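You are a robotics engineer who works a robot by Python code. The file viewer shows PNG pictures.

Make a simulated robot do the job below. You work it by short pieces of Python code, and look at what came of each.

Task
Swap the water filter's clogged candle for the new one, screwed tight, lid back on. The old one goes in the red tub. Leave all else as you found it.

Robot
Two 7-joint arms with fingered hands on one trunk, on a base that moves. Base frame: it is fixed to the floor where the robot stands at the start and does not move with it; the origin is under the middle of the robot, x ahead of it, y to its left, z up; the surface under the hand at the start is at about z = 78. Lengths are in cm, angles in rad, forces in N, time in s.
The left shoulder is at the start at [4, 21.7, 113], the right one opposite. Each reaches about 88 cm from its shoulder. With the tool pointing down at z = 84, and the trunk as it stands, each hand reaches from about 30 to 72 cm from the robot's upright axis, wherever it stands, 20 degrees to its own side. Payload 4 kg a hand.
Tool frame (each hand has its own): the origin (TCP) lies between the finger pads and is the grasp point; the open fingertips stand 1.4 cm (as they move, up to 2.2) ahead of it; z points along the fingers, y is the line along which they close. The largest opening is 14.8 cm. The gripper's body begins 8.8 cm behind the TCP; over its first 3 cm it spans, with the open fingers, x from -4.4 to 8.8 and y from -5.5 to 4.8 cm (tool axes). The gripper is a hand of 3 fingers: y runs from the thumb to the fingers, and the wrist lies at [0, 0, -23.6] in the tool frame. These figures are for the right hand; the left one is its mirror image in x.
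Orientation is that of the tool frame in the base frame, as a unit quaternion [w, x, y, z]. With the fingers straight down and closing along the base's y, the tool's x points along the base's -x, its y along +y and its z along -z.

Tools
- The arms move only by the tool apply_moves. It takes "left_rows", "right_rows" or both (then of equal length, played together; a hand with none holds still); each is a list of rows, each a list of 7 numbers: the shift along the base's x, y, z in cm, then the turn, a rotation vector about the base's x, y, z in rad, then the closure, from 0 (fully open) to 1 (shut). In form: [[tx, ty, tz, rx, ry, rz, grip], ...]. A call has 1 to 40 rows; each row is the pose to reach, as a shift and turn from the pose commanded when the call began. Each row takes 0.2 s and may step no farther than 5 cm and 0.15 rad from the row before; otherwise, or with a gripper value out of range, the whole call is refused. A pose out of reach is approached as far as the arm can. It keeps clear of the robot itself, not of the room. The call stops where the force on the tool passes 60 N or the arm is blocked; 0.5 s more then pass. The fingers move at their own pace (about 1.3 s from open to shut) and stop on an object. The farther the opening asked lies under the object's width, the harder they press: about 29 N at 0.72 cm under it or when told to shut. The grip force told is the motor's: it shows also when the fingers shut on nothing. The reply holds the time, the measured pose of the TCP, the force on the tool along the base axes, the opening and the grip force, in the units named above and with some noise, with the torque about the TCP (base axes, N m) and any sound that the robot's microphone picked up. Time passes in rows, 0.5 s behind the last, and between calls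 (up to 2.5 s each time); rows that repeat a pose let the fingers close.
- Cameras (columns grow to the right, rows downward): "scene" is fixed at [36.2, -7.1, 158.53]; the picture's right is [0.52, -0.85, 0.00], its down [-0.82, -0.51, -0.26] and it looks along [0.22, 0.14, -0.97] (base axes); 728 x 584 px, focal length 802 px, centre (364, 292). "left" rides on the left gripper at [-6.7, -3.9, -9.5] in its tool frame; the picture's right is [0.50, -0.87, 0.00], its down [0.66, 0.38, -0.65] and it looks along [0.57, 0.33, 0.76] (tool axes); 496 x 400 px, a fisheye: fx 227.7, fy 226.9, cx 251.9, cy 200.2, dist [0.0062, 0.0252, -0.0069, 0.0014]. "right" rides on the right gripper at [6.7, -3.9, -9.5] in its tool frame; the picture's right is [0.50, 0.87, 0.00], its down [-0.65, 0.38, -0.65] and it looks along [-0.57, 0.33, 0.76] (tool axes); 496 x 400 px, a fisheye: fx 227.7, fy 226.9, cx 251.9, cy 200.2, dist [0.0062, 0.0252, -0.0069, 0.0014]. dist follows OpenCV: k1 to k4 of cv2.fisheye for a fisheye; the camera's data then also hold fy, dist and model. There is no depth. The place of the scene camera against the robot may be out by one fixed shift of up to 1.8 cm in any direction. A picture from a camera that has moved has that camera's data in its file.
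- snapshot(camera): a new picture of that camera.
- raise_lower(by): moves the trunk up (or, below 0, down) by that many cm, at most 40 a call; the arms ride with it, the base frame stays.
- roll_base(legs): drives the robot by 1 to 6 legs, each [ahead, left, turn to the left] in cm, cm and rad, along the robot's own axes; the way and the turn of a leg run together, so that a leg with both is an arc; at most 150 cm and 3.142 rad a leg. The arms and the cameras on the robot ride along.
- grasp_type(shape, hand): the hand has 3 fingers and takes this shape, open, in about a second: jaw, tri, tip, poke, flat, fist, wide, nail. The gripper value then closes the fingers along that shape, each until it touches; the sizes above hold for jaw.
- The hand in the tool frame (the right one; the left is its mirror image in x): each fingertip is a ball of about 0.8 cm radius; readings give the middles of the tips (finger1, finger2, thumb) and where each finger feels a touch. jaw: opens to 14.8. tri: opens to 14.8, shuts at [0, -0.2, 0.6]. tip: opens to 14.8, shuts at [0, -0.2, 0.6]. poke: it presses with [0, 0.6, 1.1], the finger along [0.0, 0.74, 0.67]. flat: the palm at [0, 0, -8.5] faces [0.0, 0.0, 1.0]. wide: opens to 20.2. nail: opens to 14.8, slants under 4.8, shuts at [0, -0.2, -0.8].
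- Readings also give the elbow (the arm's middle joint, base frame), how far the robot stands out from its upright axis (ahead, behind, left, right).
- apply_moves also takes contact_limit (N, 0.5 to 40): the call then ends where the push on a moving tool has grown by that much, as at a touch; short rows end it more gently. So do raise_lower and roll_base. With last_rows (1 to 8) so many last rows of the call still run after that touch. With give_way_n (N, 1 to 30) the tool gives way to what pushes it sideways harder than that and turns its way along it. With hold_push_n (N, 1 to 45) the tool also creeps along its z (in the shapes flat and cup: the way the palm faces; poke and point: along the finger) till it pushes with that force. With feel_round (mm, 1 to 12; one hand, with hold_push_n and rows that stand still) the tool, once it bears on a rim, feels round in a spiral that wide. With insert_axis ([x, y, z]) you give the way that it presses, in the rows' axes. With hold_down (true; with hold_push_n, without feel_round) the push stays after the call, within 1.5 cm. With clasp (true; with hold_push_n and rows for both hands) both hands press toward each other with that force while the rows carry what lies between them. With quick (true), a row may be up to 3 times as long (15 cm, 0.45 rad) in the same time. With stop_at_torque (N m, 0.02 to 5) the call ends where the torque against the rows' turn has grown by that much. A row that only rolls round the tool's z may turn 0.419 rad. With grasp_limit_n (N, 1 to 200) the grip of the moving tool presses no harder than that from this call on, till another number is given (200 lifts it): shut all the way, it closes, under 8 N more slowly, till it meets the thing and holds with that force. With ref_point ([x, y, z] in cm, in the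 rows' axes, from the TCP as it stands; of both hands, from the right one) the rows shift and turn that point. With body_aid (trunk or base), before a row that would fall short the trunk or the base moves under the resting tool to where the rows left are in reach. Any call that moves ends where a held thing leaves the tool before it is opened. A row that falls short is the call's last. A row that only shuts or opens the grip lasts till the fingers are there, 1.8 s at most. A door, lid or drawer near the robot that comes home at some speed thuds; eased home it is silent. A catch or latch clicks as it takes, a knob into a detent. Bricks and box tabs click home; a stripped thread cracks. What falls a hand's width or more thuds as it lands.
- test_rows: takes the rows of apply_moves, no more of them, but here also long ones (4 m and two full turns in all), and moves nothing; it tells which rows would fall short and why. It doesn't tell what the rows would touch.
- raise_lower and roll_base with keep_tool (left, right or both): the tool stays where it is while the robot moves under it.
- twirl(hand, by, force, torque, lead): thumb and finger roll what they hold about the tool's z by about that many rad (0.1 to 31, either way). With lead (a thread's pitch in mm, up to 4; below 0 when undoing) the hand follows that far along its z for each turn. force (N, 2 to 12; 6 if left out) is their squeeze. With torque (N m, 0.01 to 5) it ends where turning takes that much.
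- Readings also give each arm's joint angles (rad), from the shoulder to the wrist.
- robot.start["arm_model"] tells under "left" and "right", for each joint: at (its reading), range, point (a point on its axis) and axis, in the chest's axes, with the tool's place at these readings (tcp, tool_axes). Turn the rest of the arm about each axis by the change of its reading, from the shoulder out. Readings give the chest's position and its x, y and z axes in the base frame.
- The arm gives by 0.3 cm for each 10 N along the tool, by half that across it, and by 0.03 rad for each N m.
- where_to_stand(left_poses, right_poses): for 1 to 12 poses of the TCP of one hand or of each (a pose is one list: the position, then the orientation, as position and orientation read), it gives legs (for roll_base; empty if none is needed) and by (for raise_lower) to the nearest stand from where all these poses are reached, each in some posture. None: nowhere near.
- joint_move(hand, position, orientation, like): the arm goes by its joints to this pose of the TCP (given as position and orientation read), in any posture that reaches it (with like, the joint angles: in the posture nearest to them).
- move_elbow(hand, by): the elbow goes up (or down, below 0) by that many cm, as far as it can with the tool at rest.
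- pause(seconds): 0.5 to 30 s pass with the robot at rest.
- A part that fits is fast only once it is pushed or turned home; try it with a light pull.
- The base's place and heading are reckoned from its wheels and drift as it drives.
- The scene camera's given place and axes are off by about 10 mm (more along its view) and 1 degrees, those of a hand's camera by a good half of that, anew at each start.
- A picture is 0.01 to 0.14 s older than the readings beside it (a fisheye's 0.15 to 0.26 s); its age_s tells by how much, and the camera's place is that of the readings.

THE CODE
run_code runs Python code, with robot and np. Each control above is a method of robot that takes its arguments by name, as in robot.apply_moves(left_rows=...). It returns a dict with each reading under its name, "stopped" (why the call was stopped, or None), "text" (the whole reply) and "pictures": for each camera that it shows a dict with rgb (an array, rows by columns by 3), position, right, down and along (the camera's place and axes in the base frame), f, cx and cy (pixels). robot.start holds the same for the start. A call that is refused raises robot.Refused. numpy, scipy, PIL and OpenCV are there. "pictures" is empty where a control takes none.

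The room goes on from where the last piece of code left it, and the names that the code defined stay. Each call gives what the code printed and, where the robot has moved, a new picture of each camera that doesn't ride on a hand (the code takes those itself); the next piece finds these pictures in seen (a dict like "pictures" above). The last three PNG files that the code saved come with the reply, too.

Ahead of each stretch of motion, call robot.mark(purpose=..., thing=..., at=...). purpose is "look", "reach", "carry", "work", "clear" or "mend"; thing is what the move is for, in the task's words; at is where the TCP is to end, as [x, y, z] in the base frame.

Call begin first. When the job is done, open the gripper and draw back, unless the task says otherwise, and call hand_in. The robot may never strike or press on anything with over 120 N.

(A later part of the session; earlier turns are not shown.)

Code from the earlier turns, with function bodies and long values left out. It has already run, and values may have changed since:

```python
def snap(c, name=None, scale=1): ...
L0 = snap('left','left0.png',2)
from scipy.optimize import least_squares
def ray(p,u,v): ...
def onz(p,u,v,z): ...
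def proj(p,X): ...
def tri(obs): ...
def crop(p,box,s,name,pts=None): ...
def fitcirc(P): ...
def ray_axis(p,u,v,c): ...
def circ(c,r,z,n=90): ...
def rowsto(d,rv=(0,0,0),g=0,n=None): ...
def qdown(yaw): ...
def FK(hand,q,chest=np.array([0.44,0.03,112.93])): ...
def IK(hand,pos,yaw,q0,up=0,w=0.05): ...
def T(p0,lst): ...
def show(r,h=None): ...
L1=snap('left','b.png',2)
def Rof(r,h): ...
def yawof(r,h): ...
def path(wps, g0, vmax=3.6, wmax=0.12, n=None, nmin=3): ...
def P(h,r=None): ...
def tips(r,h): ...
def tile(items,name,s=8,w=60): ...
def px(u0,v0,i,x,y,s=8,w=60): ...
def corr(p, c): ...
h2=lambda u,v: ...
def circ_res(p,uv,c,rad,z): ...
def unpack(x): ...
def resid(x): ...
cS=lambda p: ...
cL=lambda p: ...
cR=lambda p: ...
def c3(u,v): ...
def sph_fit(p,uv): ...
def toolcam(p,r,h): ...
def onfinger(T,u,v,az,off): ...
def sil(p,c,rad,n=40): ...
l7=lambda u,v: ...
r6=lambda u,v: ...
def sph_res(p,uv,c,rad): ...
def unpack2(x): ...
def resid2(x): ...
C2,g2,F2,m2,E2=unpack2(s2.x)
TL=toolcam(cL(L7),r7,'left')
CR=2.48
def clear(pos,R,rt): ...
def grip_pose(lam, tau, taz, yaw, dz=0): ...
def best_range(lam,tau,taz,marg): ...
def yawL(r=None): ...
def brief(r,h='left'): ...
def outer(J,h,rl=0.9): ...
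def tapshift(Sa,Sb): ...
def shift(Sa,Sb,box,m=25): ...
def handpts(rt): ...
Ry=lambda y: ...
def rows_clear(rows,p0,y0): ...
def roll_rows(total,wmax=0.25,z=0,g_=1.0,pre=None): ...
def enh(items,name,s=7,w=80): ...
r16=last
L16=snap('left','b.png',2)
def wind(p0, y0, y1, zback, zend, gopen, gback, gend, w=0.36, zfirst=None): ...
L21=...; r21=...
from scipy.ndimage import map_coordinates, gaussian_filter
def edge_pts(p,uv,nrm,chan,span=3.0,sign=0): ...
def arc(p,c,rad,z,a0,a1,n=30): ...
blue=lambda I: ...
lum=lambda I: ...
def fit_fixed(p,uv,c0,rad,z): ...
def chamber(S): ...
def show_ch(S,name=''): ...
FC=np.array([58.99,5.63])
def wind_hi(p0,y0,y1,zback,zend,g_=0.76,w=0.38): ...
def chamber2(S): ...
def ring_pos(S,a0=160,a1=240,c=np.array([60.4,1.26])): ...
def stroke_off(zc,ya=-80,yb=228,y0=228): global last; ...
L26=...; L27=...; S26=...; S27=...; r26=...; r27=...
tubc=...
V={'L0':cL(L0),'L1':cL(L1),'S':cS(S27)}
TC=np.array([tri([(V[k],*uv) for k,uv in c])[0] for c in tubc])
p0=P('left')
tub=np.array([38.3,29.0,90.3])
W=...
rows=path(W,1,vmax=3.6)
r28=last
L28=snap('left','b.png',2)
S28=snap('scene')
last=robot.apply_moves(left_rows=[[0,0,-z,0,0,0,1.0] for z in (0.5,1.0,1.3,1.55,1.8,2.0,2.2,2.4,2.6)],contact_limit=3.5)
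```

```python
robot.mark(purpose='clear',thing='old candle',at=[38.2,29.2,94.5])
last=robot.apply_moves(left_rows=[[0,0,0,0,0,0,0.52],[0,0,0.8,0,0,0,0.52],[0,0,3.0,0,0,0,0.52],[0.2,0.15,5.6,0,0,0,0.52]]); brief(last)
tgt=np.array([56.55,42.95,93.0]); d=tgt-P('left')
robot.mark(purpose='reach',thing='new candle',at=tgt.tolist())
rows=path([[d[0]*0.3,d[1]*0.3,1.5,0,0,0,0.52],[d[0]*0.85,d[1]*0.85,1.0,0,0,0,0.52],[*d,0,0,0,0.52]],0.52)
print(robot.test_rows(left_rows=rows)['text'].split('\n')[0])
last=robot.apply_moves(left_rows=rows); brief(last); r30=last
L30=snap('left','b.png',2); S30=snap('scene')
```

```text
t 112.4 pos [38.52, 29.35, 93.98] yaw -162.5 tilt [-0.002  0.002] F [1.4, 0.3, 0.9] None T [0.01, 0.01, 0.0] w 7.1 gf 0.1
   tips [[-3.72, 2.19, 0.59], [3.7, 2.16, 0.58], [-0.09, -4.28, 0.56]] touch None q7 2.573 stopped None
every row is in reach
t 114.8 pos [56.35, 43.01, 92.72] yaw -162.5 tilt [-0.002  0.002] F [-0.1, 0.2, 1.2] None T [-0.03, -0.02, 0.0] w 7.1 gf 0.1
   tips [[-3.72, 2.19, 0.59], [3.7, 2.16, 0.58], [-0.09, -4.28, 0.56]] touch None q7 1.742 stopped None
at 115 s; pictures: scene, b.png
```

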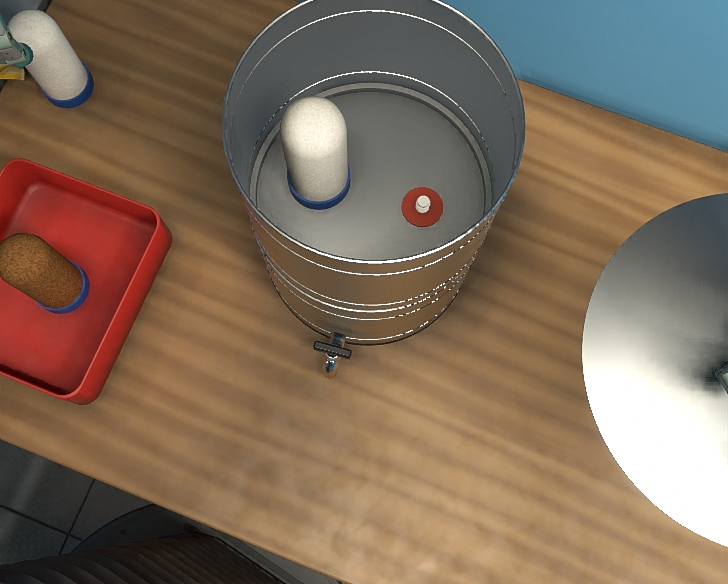

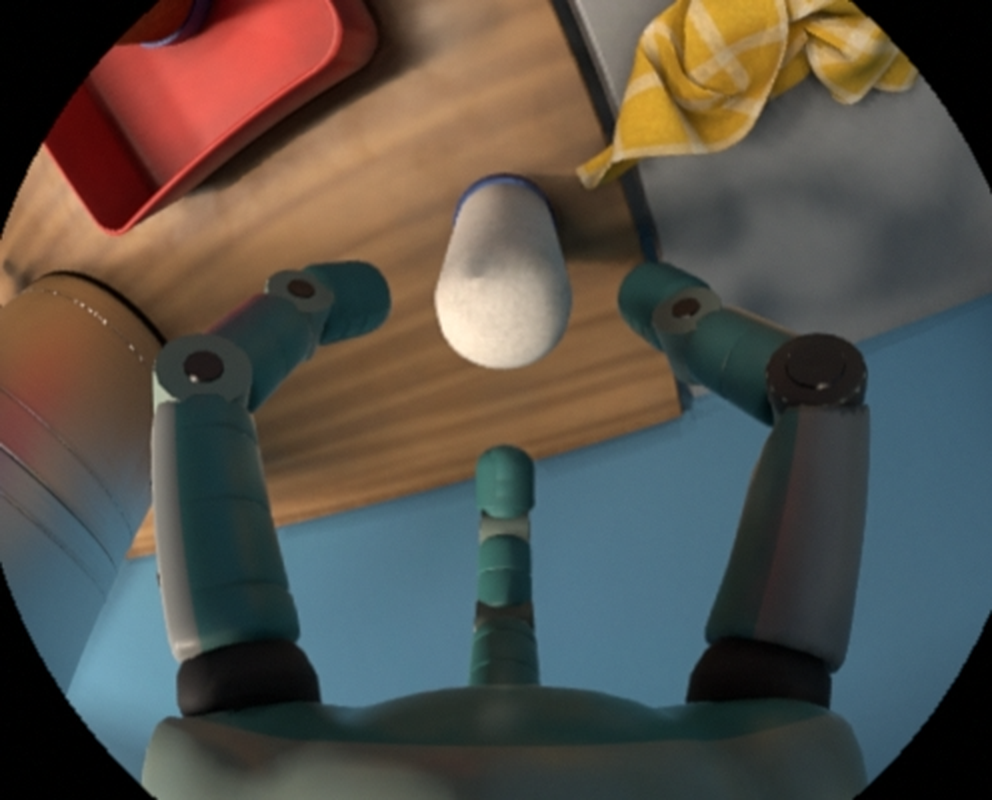

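```python
HC=m2['H']
def cand_outline(T,c,ax,skipdome=None):
    # T: camera, c: dome centre, ax: unit axis from dome toward the foot
    o=T['position']; d=c-o; D=np.linalg.norm(d); dn=d/D
    a=ax-dn*(ax@dn); a/=np.linalg.norm(a); b=np.cross(dn,a)
    k=CR*np.sqrt(1-(CR/D)**2); cc=c-dn*CR**2/D
    t=np.radians(np.linspace(95,265,36)); e=np.outer(np.cos(t),a)+np.outer(np.sin(t),b)
    X=[cc+k*e]; N=[e]
    w=(o-c)-ax*((o-c)@ax); dw=np.linalg.norm(w); w/=dw; v=np.cross(ax,w); ca=CR/dw; sa=np.sqrt(1-ca**2)
    for sg in (1,-1):
        n=ca*w+sg*sa*v; s_=np.linspace(0.3,7.0,14); X.append(c+CR*n+np.outer(s_,ax)); N.append(np.tile(n,(14,1)))
    t=np.radians(np.linspace(-50,50,20)); e=np.outer(np.cos(t),w)+np.outer(np.sin(t),v)
    X.append(c+ax*HC+2.7*e); N.append(e)
    X=np.concatenate(X); N=np.concatenate(N); uv=proj(T,X); nr=proj(T,X+0.01*N)-uv
    # true image normal
    for sl in (slice(0,36),slice(36,50),slice(50,64),slice(64,84)):
        tg=np.gradient(uv[sl],axis=0); n2=np.c_[tg[:,1],-tg[:,0]]; n2/=np.linalg.norm(n2,axis=1)[:,None]; nr[sl]=n2*np.sign((n2*nr[sl]).sum(1))[:,None]
    return uv,nr
def edge_rgb(p,uv,nr,span):
    I=gaussian_filter(np.sqrt(p['rgb'].astype(float)),(0.6,0.6,0)); t=np.arange(-span,span+1e-6,0.1); out=[]; W=[]
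    for q,n in zip(uv,nr):
        v=np.array([map_coordinates(I[...,k],[q[1]+t*n[1],q[0]+t*n[0]],order=1) for k in range(3)]); v=gaussian_filter(v,(0,4)); dv=np.linalg.norm(np.gradient(v,axis=1),axis=0)
        i=np.argmax(dv); out.append(q+t[i]*n); W.append(dv[i]*(0<i<len(t)-1))
    return np.array(out),np.array(W)
def fit_candle(p,c0,fixax=None,name=None):
    x=np.r_[c0,0,0] if fixax is None else np.r_[c0,fixax]
    ax=lambda x:np.array([x[3],x[4],1])/np.linalg.norm([x[3],x[4],1])
    for span in (5,3,2):
        uv,nr=cand_outline(TL,x[:3],ax(x)); E,W=edge_rgb(p,uv,nr,span)
        Xh=np.clip(E,0,[495,399]).astype(int); col=p['rgb'].astype(float)
        out=np.array([col[int(round(e[1]+2.5*n[1])),int(round(e[0]+2.5*n[0]))] for e,n in zip(E,nr)])
        inn=np.array([col[int(round(e[1]-2.5*n[1])),int(round(e[0]-2.5*n[0]))] for e,n in zip(E,nr)])
        ok=(W>0.02)&~((inn[:,1]>inn[:,0]*1.25)&(inn[:,1]>inn[:,2]*0.9))
        def f(x):
            u,n=cand_outline(TL,x[:3],ax(x)); r_=((E-u)*n).sum(1)[ok]
            return np.r_[r_,(x[3:]-(fixax if fixax is not None else 0))*(3000 if fixax is not None else 3)]
        s=least_squares(f,x,loss='cauchy',f_scale=0.4); x=s.x
    if name: crop(p,(190,70,320,250),6,name,cand_outline(TL,x[:3],ax(x))[0])
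    print('dome',x[:3],'tilt',x[3:],'foot',x[:3]+ax(x)*HC,'med res %.2f'%np.median(np.abs(s.fun)),ok.sum()); return x,x[:3]+ax(x)*HC
def upax(r): v=Rof(r,'left').inv().apply([0,0,-1]); return v[:2]/v[2]
def tipc(r):
    T_=np.array(r['left_fingertips'])[:,:2]; return fitcirc(T_)[:2]
for n,p,r_,z in (('16',L16,r16,0.1),('21',L21,r21,0.3),('26',L26,r26,0.15),('27',L27,r27,0.15),('28',L28,r28,0.15)):
    print(n,'tips centre',tipc(r_),'vertical',upax(r_)); fit_candle(p,[0,0,z],None,'a.png' if n=='26' else None)
print('new'); fit_candle(L30,[0,0,4.9],None); xn,fn=fit_candle(L30,[0,0,4.9],upax(r30),'b.png')
print(P('left')+Rof(last,'left').apply(xn[:3]))
```

```text
16 tips centre (array([-0.029,  0.249]), np.float64(2.939345405623468)) vertical [-0.005  0.005]
dome [0.176 0.404 0.356] tilt [-0.011  0.004] foot [0.072 0.441 9.974] med res 0.16 79
21 tips centre (array([-0.217, -0.142]), np.float64(2.9109629583275205)) vertical [-0.002  0.002]
dome [-0.004  0.077  0.467] tilt [-0.007  0.001] foot [-0.076  0.084 10.085] med res 0.15 84
26 tips centre (array([ 0.065, -0.041]), np.float64(2.851598887889883)) vertical [-0.001  0.004]
dome [0.24  0.18  0.408] tilt [-0.008  0.002] foot [ 0.16   0.199 10.025] med res 0.22 82
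27 tips centre (array([ 0.065, -0.041]), np.float64(2.851598887889883)) vertical [-0.001  0.004]
dome [0.247 0.163 0.409] tilt [-0.009  0.003] foot [ 0.164  0.19  10.027] med res 0.18 82
28 tips centre (array([ 0.12 , -0.094]), np.float64(2.956951383642193)) vertical [0.002 0.002]
dome [0.259 0.128 0.338] tilt [-0.015  0.002] foot [0.115 0.15  9.955] med res 0.29 79
new
dome [0.255 0.248 5.011] tilt [0.007 0.003] foot [ 0.327  0.275 14.629] med res 0.20 84
dome [0.305 0.27  5.077] tilt [0.002 0.002] foot [ 0.322  0.292 14.695] med res 0.20 84
[56.711 42.853 87.642]
at 115 s; pictures: a.png, b.png
```

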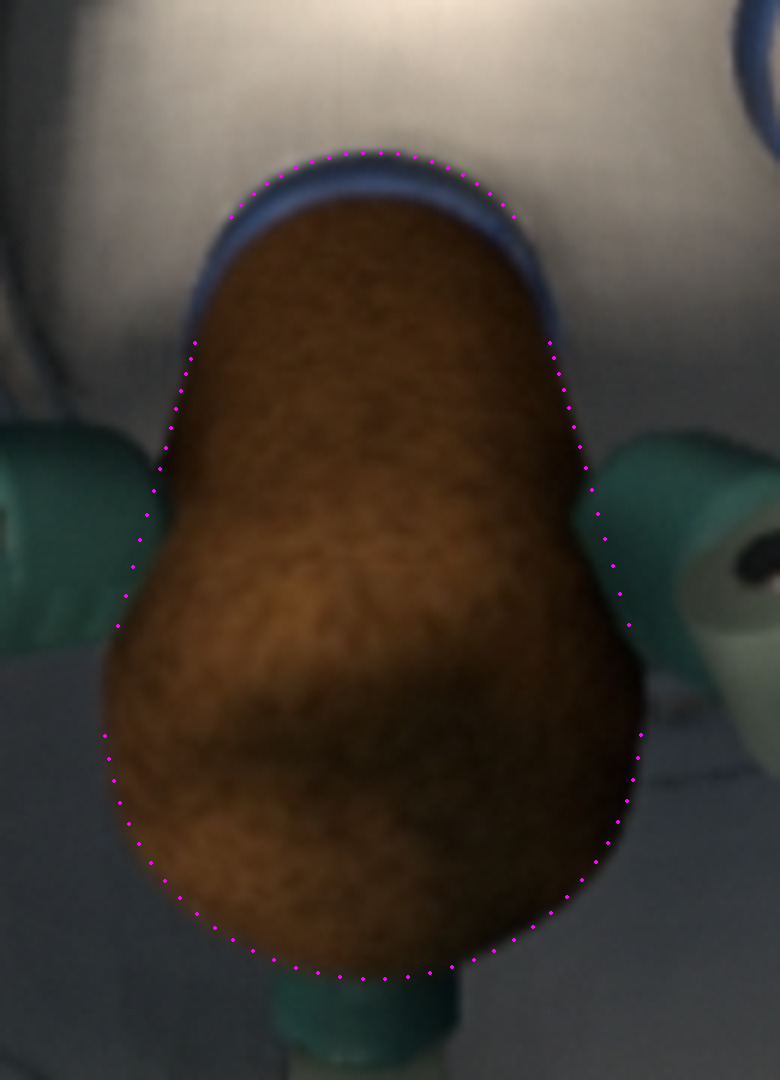

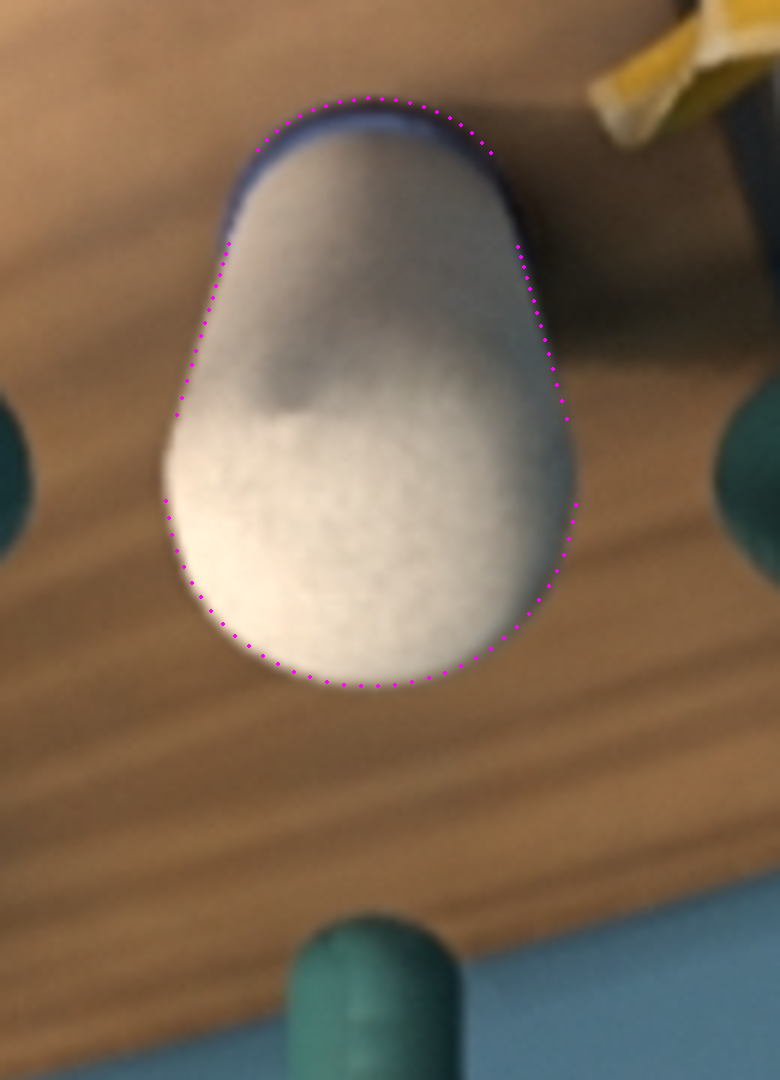

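```python
d=np.array([0.13,-0.03,-4.8])
robot.mark(purpose='reach',thing='new candle',at=(P('left')+d).tolist())
rows=[[*(d*f),0,0,0,g_] for f,g_ in ((0.15,0.52),(0.45,0.52),(0.75,0.58),(0.93,0.58),(1,0.58))]
last=robot.apply_moves(left_rows=rows); brief(last); r31=last
L31=snap('left'); x31,f31=fit_candle(L31,[0.2,0.2,0.3],upax(last))
```

```text
t 117.3 pos [56.49, 42.8, 88.23] yaw -162.4 tilt [-0.003  0.004] F [-0.2, -0.4, 1.0] None T [0.04, 0.01, 0.03] w 6.23 gf 0.2
   tips [[-3.39, 1.96, 0.63], [3.42, 1.92, 0.56], [-0.08, -3.89, 0.62]] touch None q7 1.756 stopped None
dome [ 0.279 -0.002  0.534] tilt [0.001 0.004] foot [ 0.292  0.039 10.152] med res 0.22 84
at 117 s; pictures: scene
```

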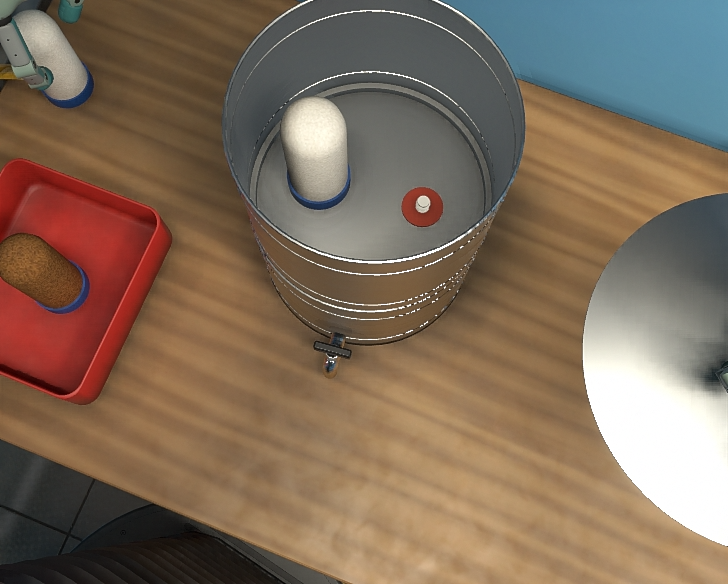

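```python
d=[0.03,0.18,-0.12]
last=robot.apply_moves(left_rows=[[*d,0,0,0,0.58],[*d,0,0,0,1.0],[*d,0,0,0,1.0],[*d,0,0,0,1.0]],grasp_limit_n=22); brief(last); r32=last
L32=snap('left','b.png',2); print(tipc(last),upax(last)); x32,f32=fit_candle(L32,[0.2,0.2,0.4],None,'a.png')
```

```text
t 120.1 pos [56.6, 42.95, 88.12] yaw -162.4 tilt [-0.003  0.004] F [0.1, 1.1, 0.2] [-0.09, 0.24, 0.34] T [0.01, -0.01, 0.0] w 4.44 gf 21.6
   tips [[-2.52, 1.48, 0.46], [2.56, 1.64, 0.45], [-0.03, -2.79, 0.57]] touch [[-2.08, 1.25, 0.51], [2.21, 1.42, 0.51], [-0.07, -2.35, 0.46]] q7 1.751 stopped None
(array([0.065, 0.126]), np.float64(2.9180442376944966)) [0.001 0.004]
dome [0.1   0.157 0.184] tilt [0.013 0.007] foot [0.228 0.229 9.801] med res 0.20 76
at 120 s; pictures: scene, b.png, a.png
```

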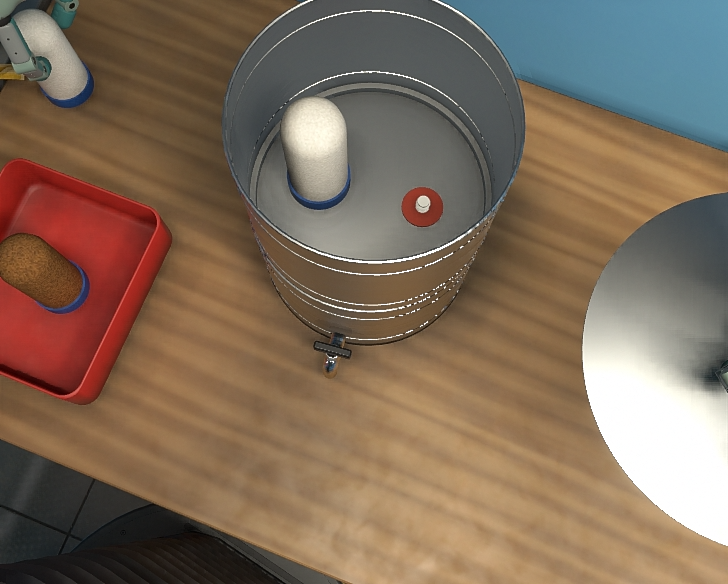

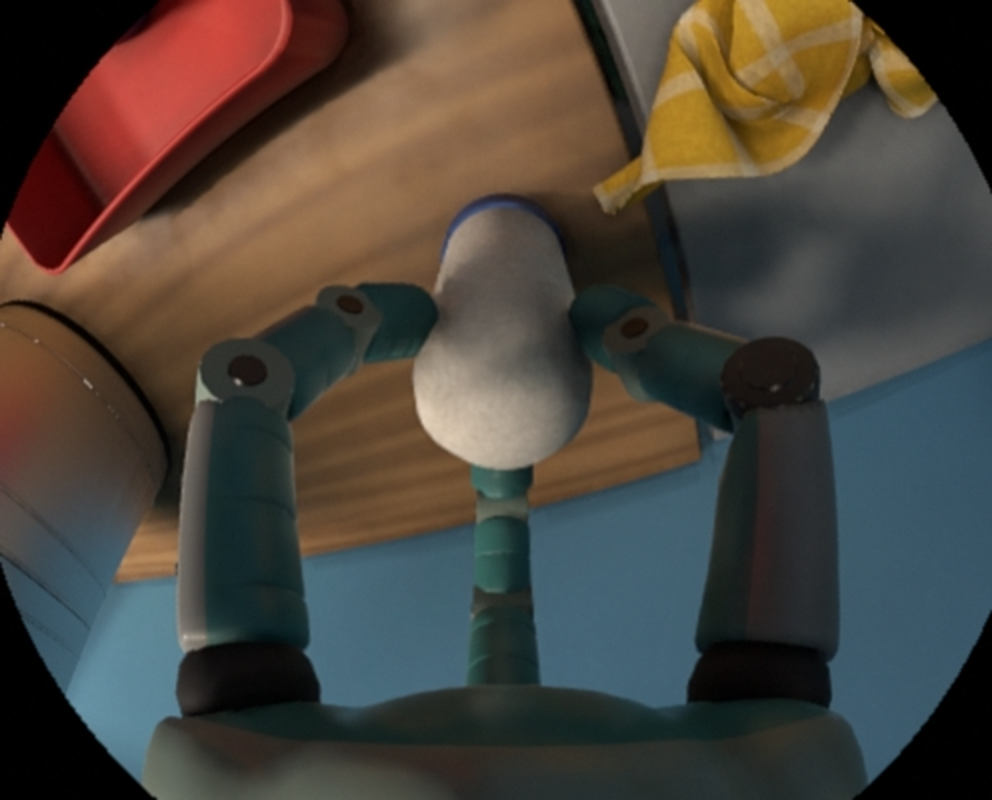

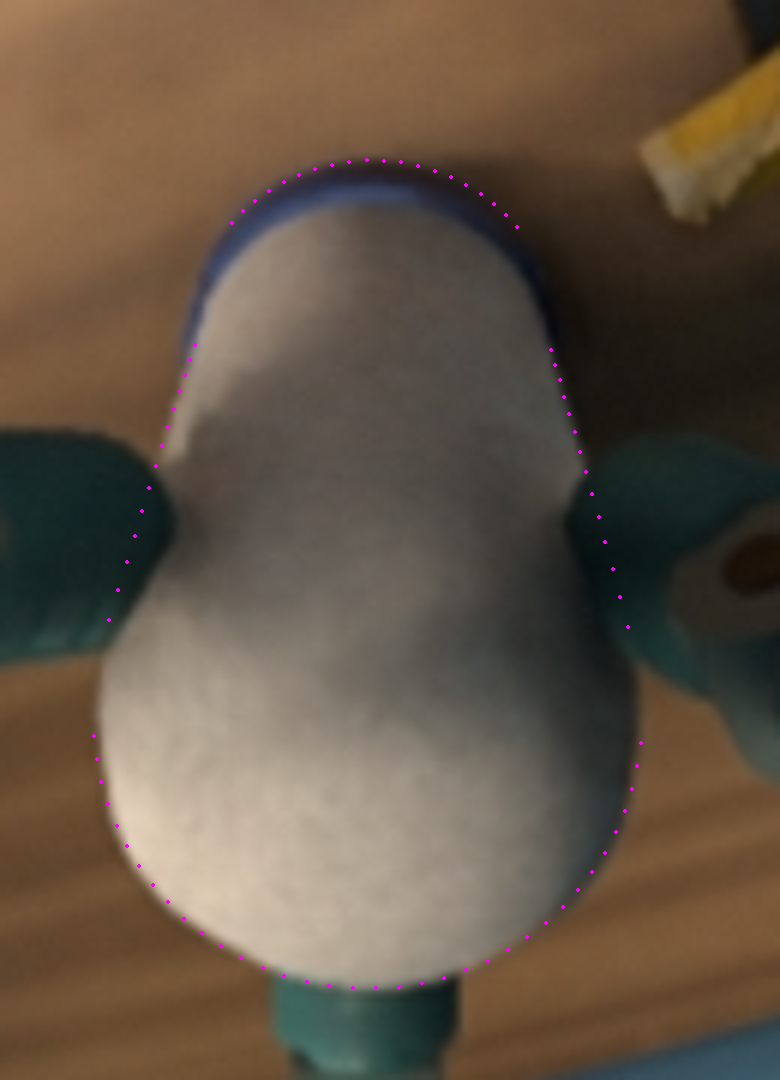

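```python
p0=P('left'); tgt=np.array([60.3,1.17,106.2])
A=[(56.6,42.6,93),(57,37,107),(58,25,118.3),(59,14,120),(60.0,4.0,119.3),(60.25,1.5,114),tuple(tgt)]
rows=path([[*(np.array(a)-p0),0,0,0,1] for a in A],1,vmax=3.7); print(len(rows),robot.test_rows(left_rows=rows)['text'].split('\n')[0])
bad=False
for r_ in rows:
    X=p0+r_[:3]; rr=np.linalg.norm(X[:2]-FC); zb=X[2]-9.85; dw=np.linalg.norm(X[:2]-[57.5,9.95])
    c1=np.hypot(max(abs(rr-10.35)-2.95,0),max(zb-106.9,0)); c2=np.hypot(max(dw-5.2,0),max(zb-105,0)); bad|=min(c1,c2)<2
    print(X,round(c1,1),round(c2,1))
if not bad:
    robot.mark(purpose='carry',thing='new candle',at=[60.3,1.17,103.2])
    last=robot.apply_moves(left_rows=rows); brief(last); r33=last
    L33=snap('left','b.png',2); S33=snap('scene'); print(tipc(last),upax(last)); x33,f33=fit_candle(L33,[0.2,0.2,0.3],None,'a.png')
```

```text
25 every row is in reach
[56.6   42.947 88.482] 24.1 27.8
[56.6   42.91  89.566] 24.1 27.8
[56.6   42.773 91.353] 23.9 27.6
[56.602 42.494 93.796] 23.6 27.4
[56.642 41.766 96.939] 22.9 26.6
[ 56.733  40.494 100.395] 21.6 25.4
[ 56.855  38.902 103.699] 20.0 23.8
[ 56.988  37.166 106.731] 18.3 22.0
[ 57.139  35.208 109.659] 16.3 20.1
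[ 57.335  32.809 112.637] 13.9 17.7
[ 57.563  30.087 115.328] 11.2 14.9
[ 57.813  27.162 117.393] 8.3 12.3
[ 58.076  24.131 118.537] 5.5 9.7
[ 58.378  20.728 119.303] 3.1 7.2
[ 58.711  17.076 119.836] 3.1 5.4
[ 59.052  13.457 119.998] 3.2 5.1
[ 59.442   9.514 119.884] 4.7 5.0
[ 59.818   5.8   119.594] 7.1 4.7
[ 60.067   3.321 118.82 ] 5.3 4.4
[ 60.228   1.697 115.175] 3.3 3.5
[ 60.272   1.352 111.989] 2.9 3.8
[ 60.291   1.229 109.512] 2.8 4.0
[ 60.298   1.182 107.69 ] 2.8 4.0
[ 60.3     1.171 106.575] 2.8 4.0
[ 60.3    1.17 106.2 ] 2.8 4.0
t 126.6 pos [60.27, 1.24, 106.14] yaw -162.5 tilt [-0.001  0.004] F [0.6, -0.2, -1.7] None T [-0.01, 0.0, -0.02] w 4.39 gf 22.3
   tips [[-2.41, 1.53, 0.49], [2.59, 1.69, 0.43], [-0.04, -2.66, 0.48]] touch [[-2.11, 1.32, 0.45], [2.15, 1.46, 0.46], [0.06, -2.17, 0.5]] q7 2.243 stopped None
(array([0.135, 0.204]), np.float64(2.869591190590007)) [-0.001  0.004]
dome [0.266 0.31  0.318] tilt [ 0.    -0.003] foot [0.269 0.283 9.936] med res 0.31 75
at 127 s; pictures: scene, b.png, a.png
```

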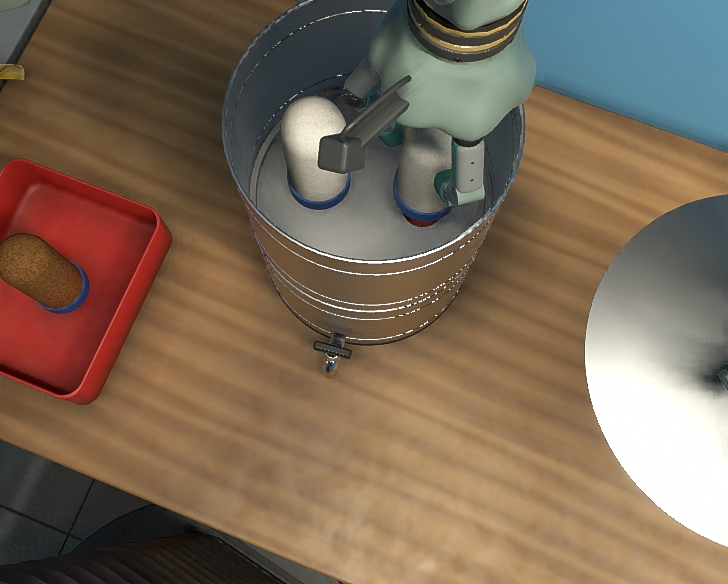

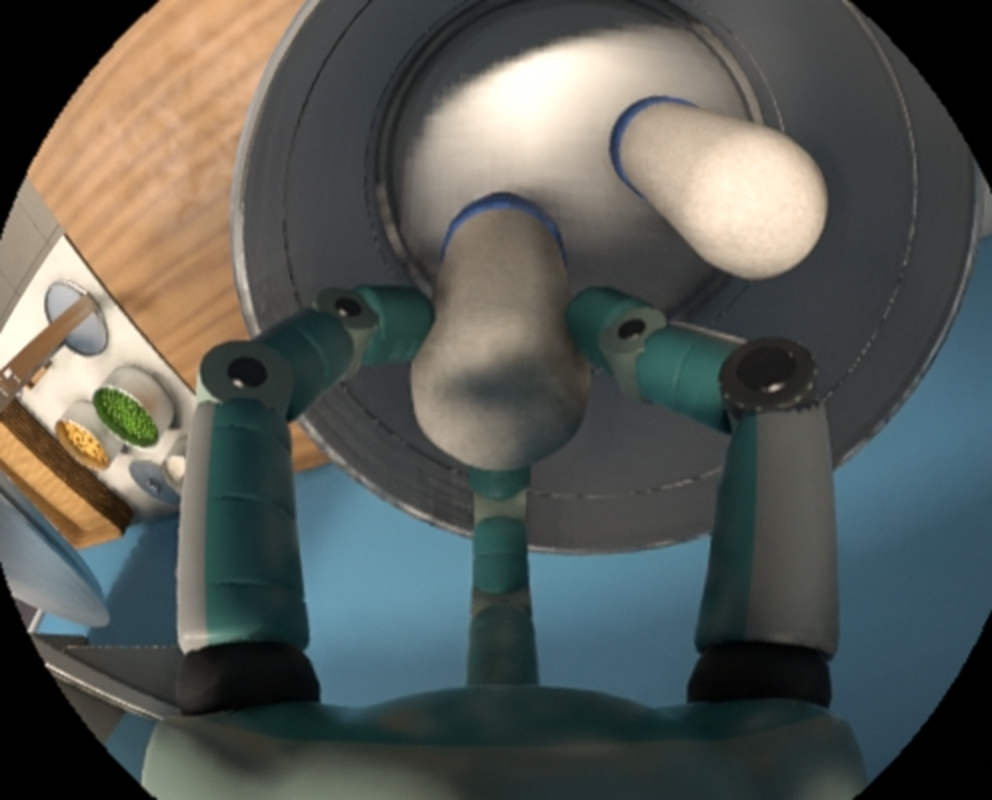

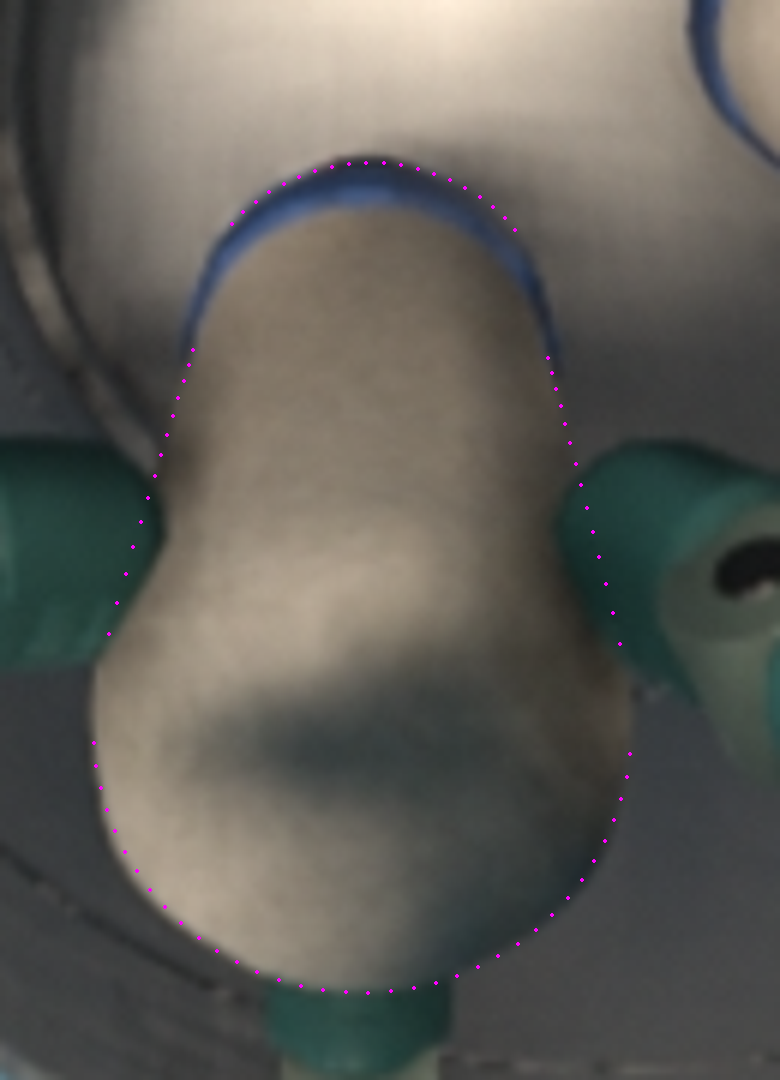

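```python
p=cS(S30); c=np.array([60.3,1.25])
for _ in range(3):
    uv,nr=arc(p,c,1.76,92.92,0,355,90); E=edge_pts(S30,uv,nr,lambda I:I[...,1],2.5,+1); c,rad,e=fitcirc([onz(p,u,v,92.92) for u,v in E])
print('washer',c,rad,np.abs(e).mean())
for z in (96.3,96.45,96.6):
    c2=np.array([60.3,1.25])
    for _ in range(3):
        a=arc(p,c2,2.7,z,115,170,30); b=arc(p,c2,2.7,z,228,250,15); uv=np.r_[a[0],b[0]]; nr=np.r_[a[1],b[1]]
        c2,_,e=fit_fixed(p,edge_pts(S33,uv,nr,lambda I:I[...,0],2.5,+1),c2,2.7,z)
    print(z,c2,e)
print('old on stub (rise .63)',chamber(S26)['b']-0.63*np.array([0.367,0.133]))
crop(S33,(380,160,470,240),10,'a.png',np.r_[proj(p,circ(c,2.7,96.45,40)),proj(p,circ(c,rad,92.92,30))])
```

```text
washer [60.213  1.191] 1.8090817279065523 0.013419460919544105
96.3 [60.391  1.28 ] 0.011306511550363663
96.45 [60.343  1.261] 0.013261396429660177
96.6 [60.295  1.242] 0.015293300962786027
old on stub (rise .63) [60.298  1.24 ]
at 127 s; pictures: a.png
```

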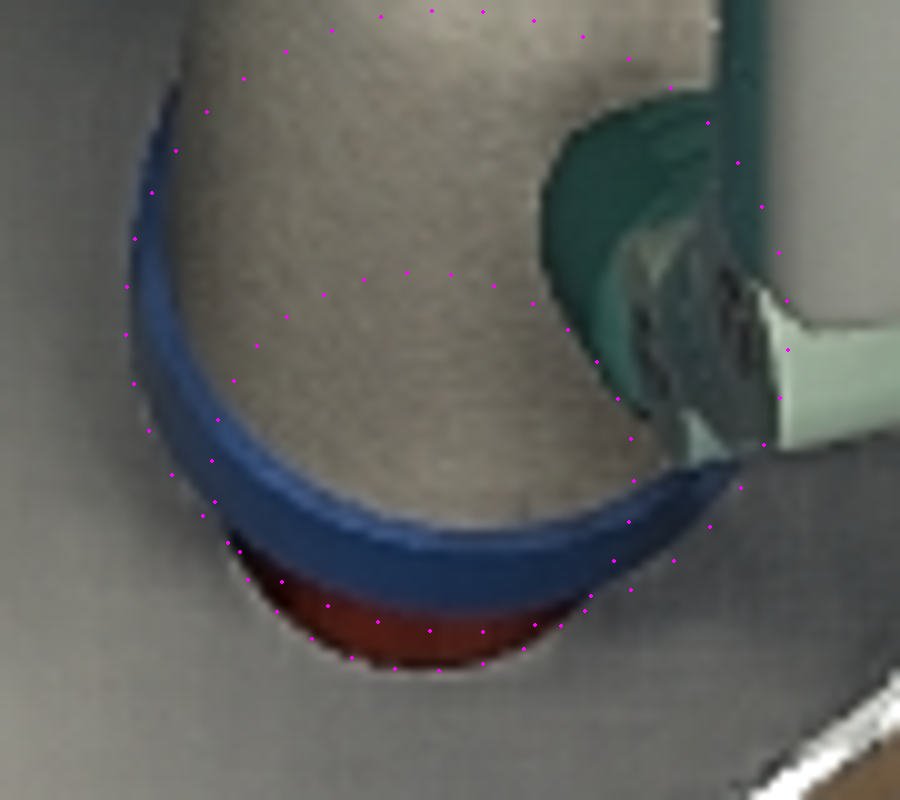

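```python
robot.mark(purpose='carry',thing='new candle',at=[60.25,1.2,103.25])
last=robot.apply_moves(left_rows=[[-0.04,-0.02,-z,0,0,0,1.0] for z in (0.5,1.0,1.5,1.85,2.1,2.3,2.5,2.7,2.85,3.0,3.15,3.3,3.45,3.6)],contact_limit=4); brief(last); r34=last
L34=snap('left','b.png',2); S34=snap('scene'); o34=show_ch(S34); print(tipc(last),upax(last)); x34,f34=fit_candle(L34,[0.2,0.2,0.3],None)
tile([(S26,385,175),(S34,385,175)],'a.png',s=7,w=80)
```

```text
t 129.4 pos [60.23, 1.22, 103.33] yaw -162.5 tilt [-0.002  0.002] F [-1.0, 0.8, 0.3] None T [-0.07, 0.02, 0.01] w 4.36 gf 21.8
   tips [[-2.48, 1.6, 0.46], [2.59, 1.69, 0.43], [-0.04, -2.66, 0.48]] touch [[-2.15, 1.3, 0.53], [2.19, 1.47, 0.5], [0.06, -2.23, 0.5]] q7 2.269 stopped stopped in row 12 (left hand): the force on the tool changed by as much as was asked; the commanded pose now lies on the row's line, as far along as the tool got
    stopped in row 12 (left hand): the force on the tool changed by as much as was asked; the commanded pose now lies on the row's line, as far along as the tool got
 b [60.591  1.293] w [57.505  9.931] rim [58.999  5.628] err 0.005 0.008 0.019 rise 0.627
(array([0.08 , 0.238]), np.float64(2.8999864502424915)) [0.002 0.002]
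dome [0.248 0.3   0.279] tilt [0.002 0.006] foot [0.269 0.36  9.897] med res 0.16 74
at 129 s; pictures: scene, b.png, a.png
```

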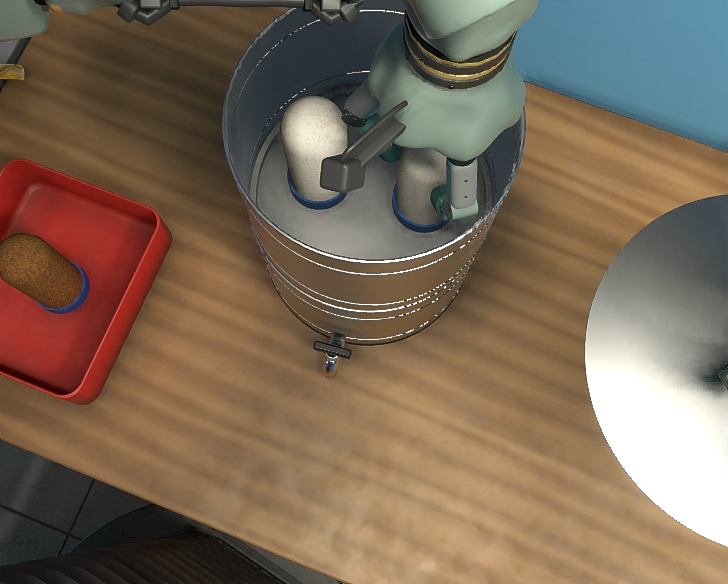

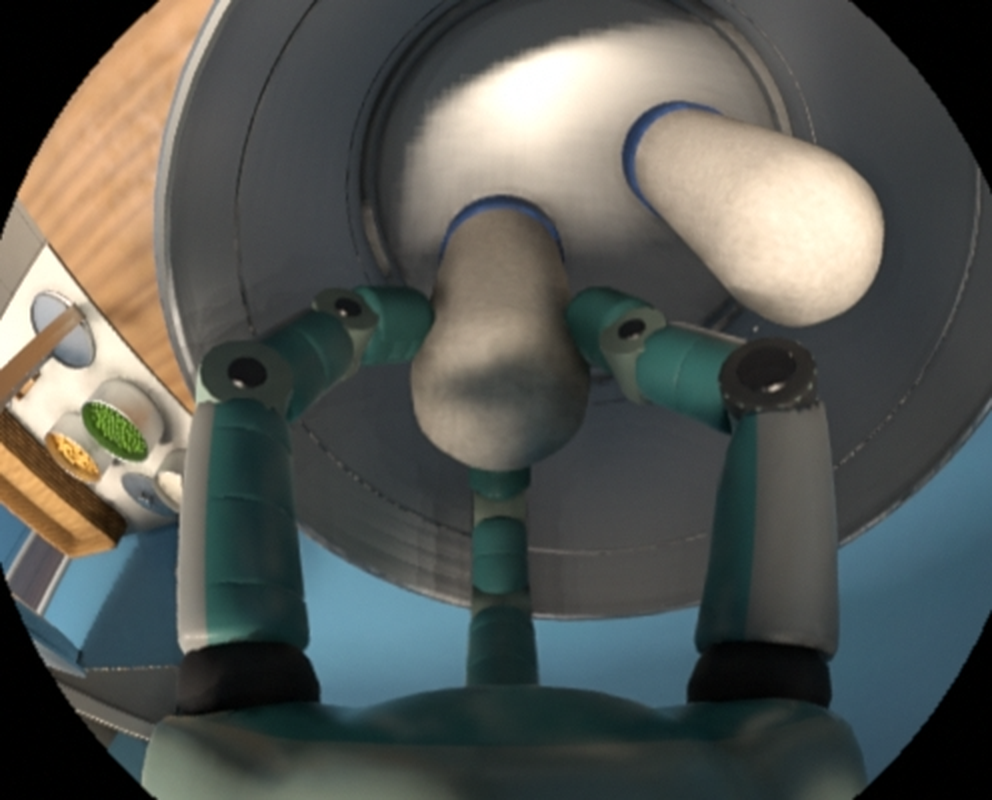

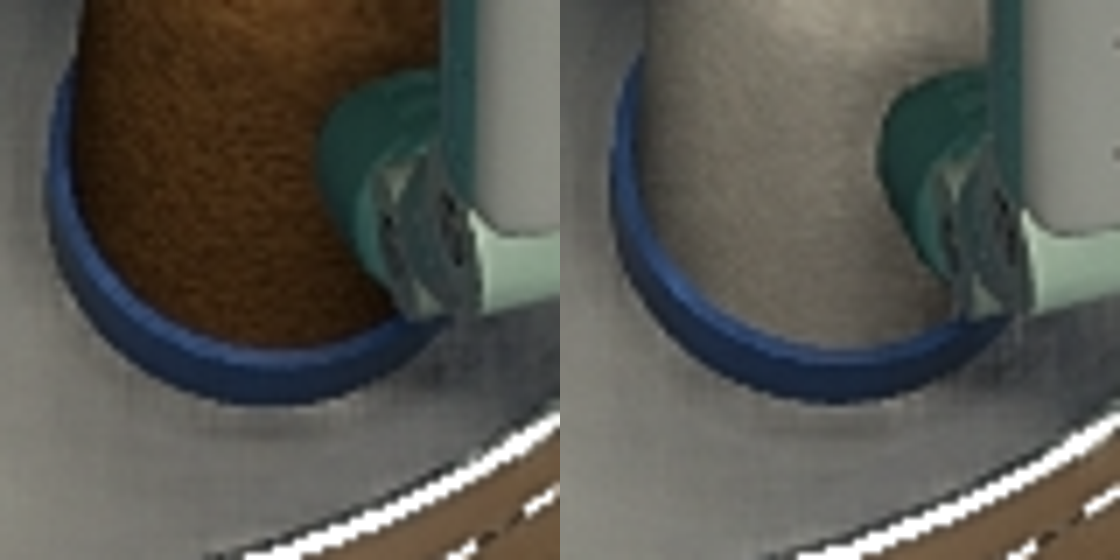

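```python
FC=np.array([59.03,5.61]); BC=np.array([60.38,1.12])
print([(y,clear(P('left'),Ry(y),[2.9,3.08,2.66]).min().round(2)) for y in (190,185,180,175,170)])
robot.mark(purpose='work',thing='new candle',at=[60.25,1.2,103.25])
last=robot.apply_moves(left_rows=[[0,0,0,0,0,-a,1.0] for a in (0,0,0.04,0.11,0.19,0.26,0.30)],hold_push_n=5,stop_at_torque=0.25); brief(last); r35=last
S35=snap('scene'); o35=show_ch(S35)
```

```text
[(190, np.float64(0.37)), (185, np.float64(0.19)), (180, np.float64(0.02)), (175, np.float64(-0.12)), (170, np.float64(-0.26))]
t 131.4 pos [60.27, 1.27, 103.3] yaw -179.7 tilt [0. 0.] F [-2.0, 3.3, 2.5] None T [-0.11, -0.04, 0.05] w 4.42 gf 22.0
   tips [[-2.48, 1.6, 0.46], [2.58, 1.59, 0.48], [-0.04, -2.66, 0.48]] touch [[-2.04, 1.25, 0.52], [2.18, 1.48, 0.48], [-0.05, -2.27, 0.56]] q7 1.974 stopped None
 b [60.591  1.292] w [57.505  9.929] rim [59.003  5.625] err 0.007 0.007 0.02 rise 0.612
at 131 s; pictures: scene
```

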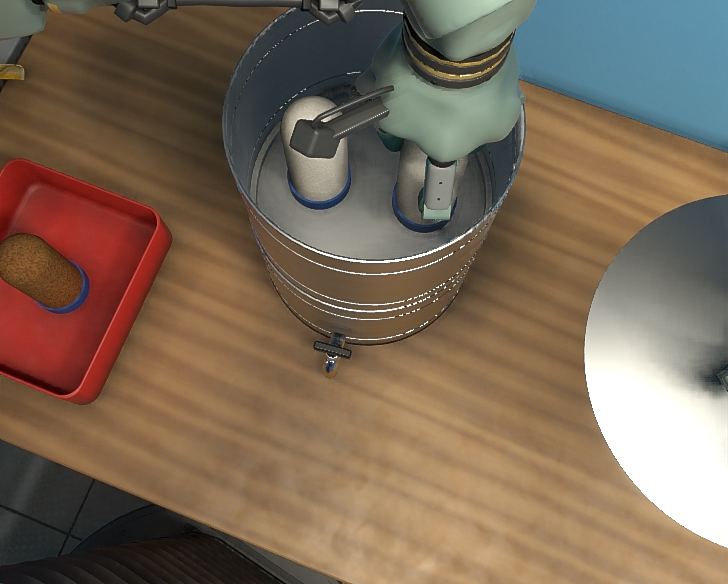

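```python
p0=np.array([60.28,1.22,103.22]); y0=180.3; dxy=BC-p0[:2]; dy=np.radians(226-y0); ZD=105.75
rows=[[0,0,0.1,0,0,0.10,0.65],[0,0,0.7,0,0,0.22,0.65],[*(dxy*.5),1.6,0,0,0.35,0.65],[*dxy,2.5,0,0,0.48,0.72],[*dxy,3.0,0,0,0.62,0.72],[*dxy,3.0,0,0,0.74,0.72],[*dxy,ZD-p0[2],0,0,dy,0.72]]
print(rows_clear(rows,p0,y0))
robot.mark(purpose='work',thing='new candle',at=[*BC,ZD])
last=robot.apply_moves(left_rows=rows+[rows[-1][:6]+[1.0]],grasp_limit_n=12); brief(last); r36=last
L36=snap('left','b.png',2); S36=snap('scene'); o36=show_ch(S36); x36,f36=fit_candle(L36,[0.2,0.2,2.8],None); print(upax(last))
```

```text
[0.044 0.452 0.585 0.843 0.765 0.605 0.372]
t 135.1 pos [60.36, 1.21, 105.83] yaw -134.2 tilt [-0.     0.006] F [0.5, 0.9, 2.3] None T [0.01, 0.0, 0.0] w 3.2 gf 4.6
   tips [[-2.05, 1.13, 0.62], [2.14, 1.19, 0.62], [0.02, -2.37, 0.43]] touch [[-1.71, 1.21, 1.24], [2.06, 0.92, 1.27], [0.04, -1.81, 0.96]] q7 2.733 stopped None
 b [60.591  1.29 ] w [57.505  9.928] rim [58.997  5.631] err 0.004 0.007 0.02 rise 0.627
dome [0.252 0.286 2.786] tilt [-0.011  0.004] foot [ 0.148  0.319 12.403] med res 0.24 69
[-0.004  0.005]
at 135 s; pictures: scene, b.png
```

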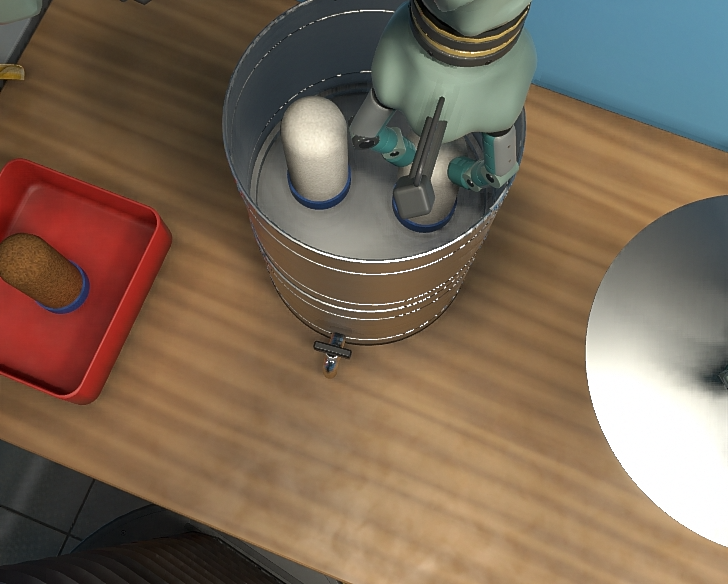

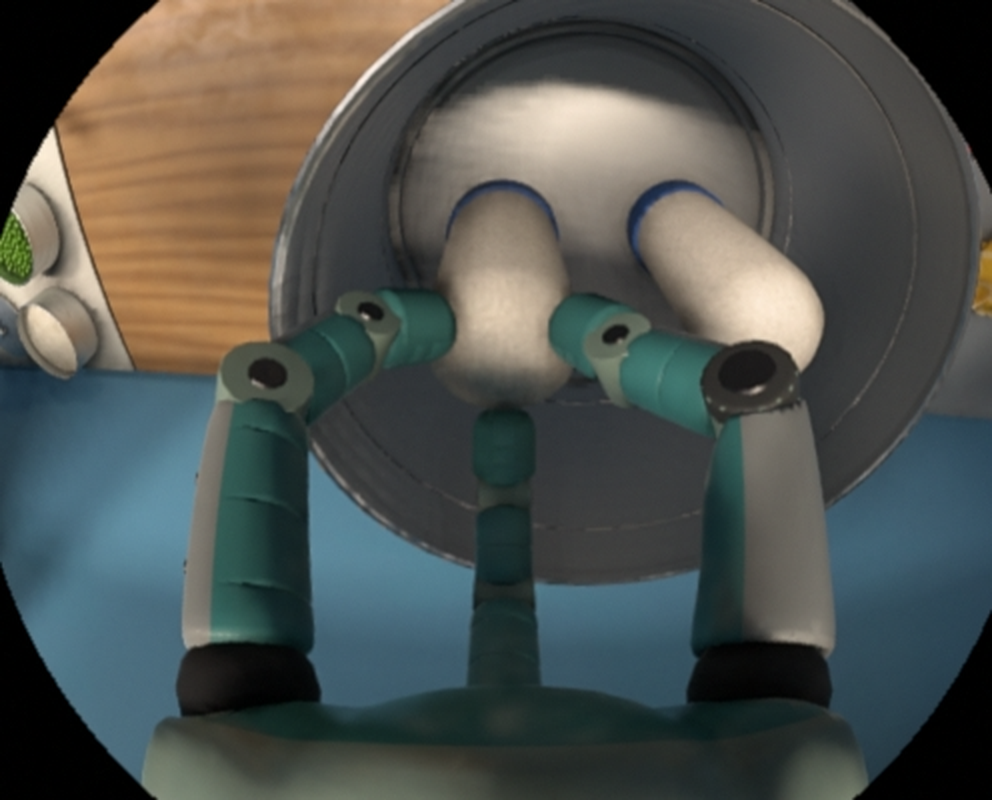

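```python
last=robot.apply_moves(left_rows=roll_rows(np.radians(-80-226),0.24),hold_push_n=5,stop_at_torque=0.25); brief(last); r37=last
L37=snap('left','b.png',2); S37=snap('scene'); o37=show_ch(S37); print('rise in stroke',ring_pos(S37)-ring_pos(S36))
```

```text
t 140.7 pos [60.29, 1.19, 105.63] yaw -79.9 tilt [0.002 0.006] F [0.6, -1.3, 4.2] None T [0.02, 0.02, 0.02] w 3.14 gf 5.4
   tips [[-2.01, 1.2, 0.64], [2.05, 1.35, 0.54], [0.0, -2.21, 0.51]] touch [[-1.67, 1.41, 1.34], [1.9, 0.86, 1.31], [0.01, -1.7, 0.88]] q7 -2.574 stopped None
 b [60.546  1.279] w [57.503  9.93 ] rim [58.994  5.633] err 0.006 0.006 0.016 rise 0.518
rise in stroke -0.11845738326176403
at 141 s; pictures: scene, b.png
```

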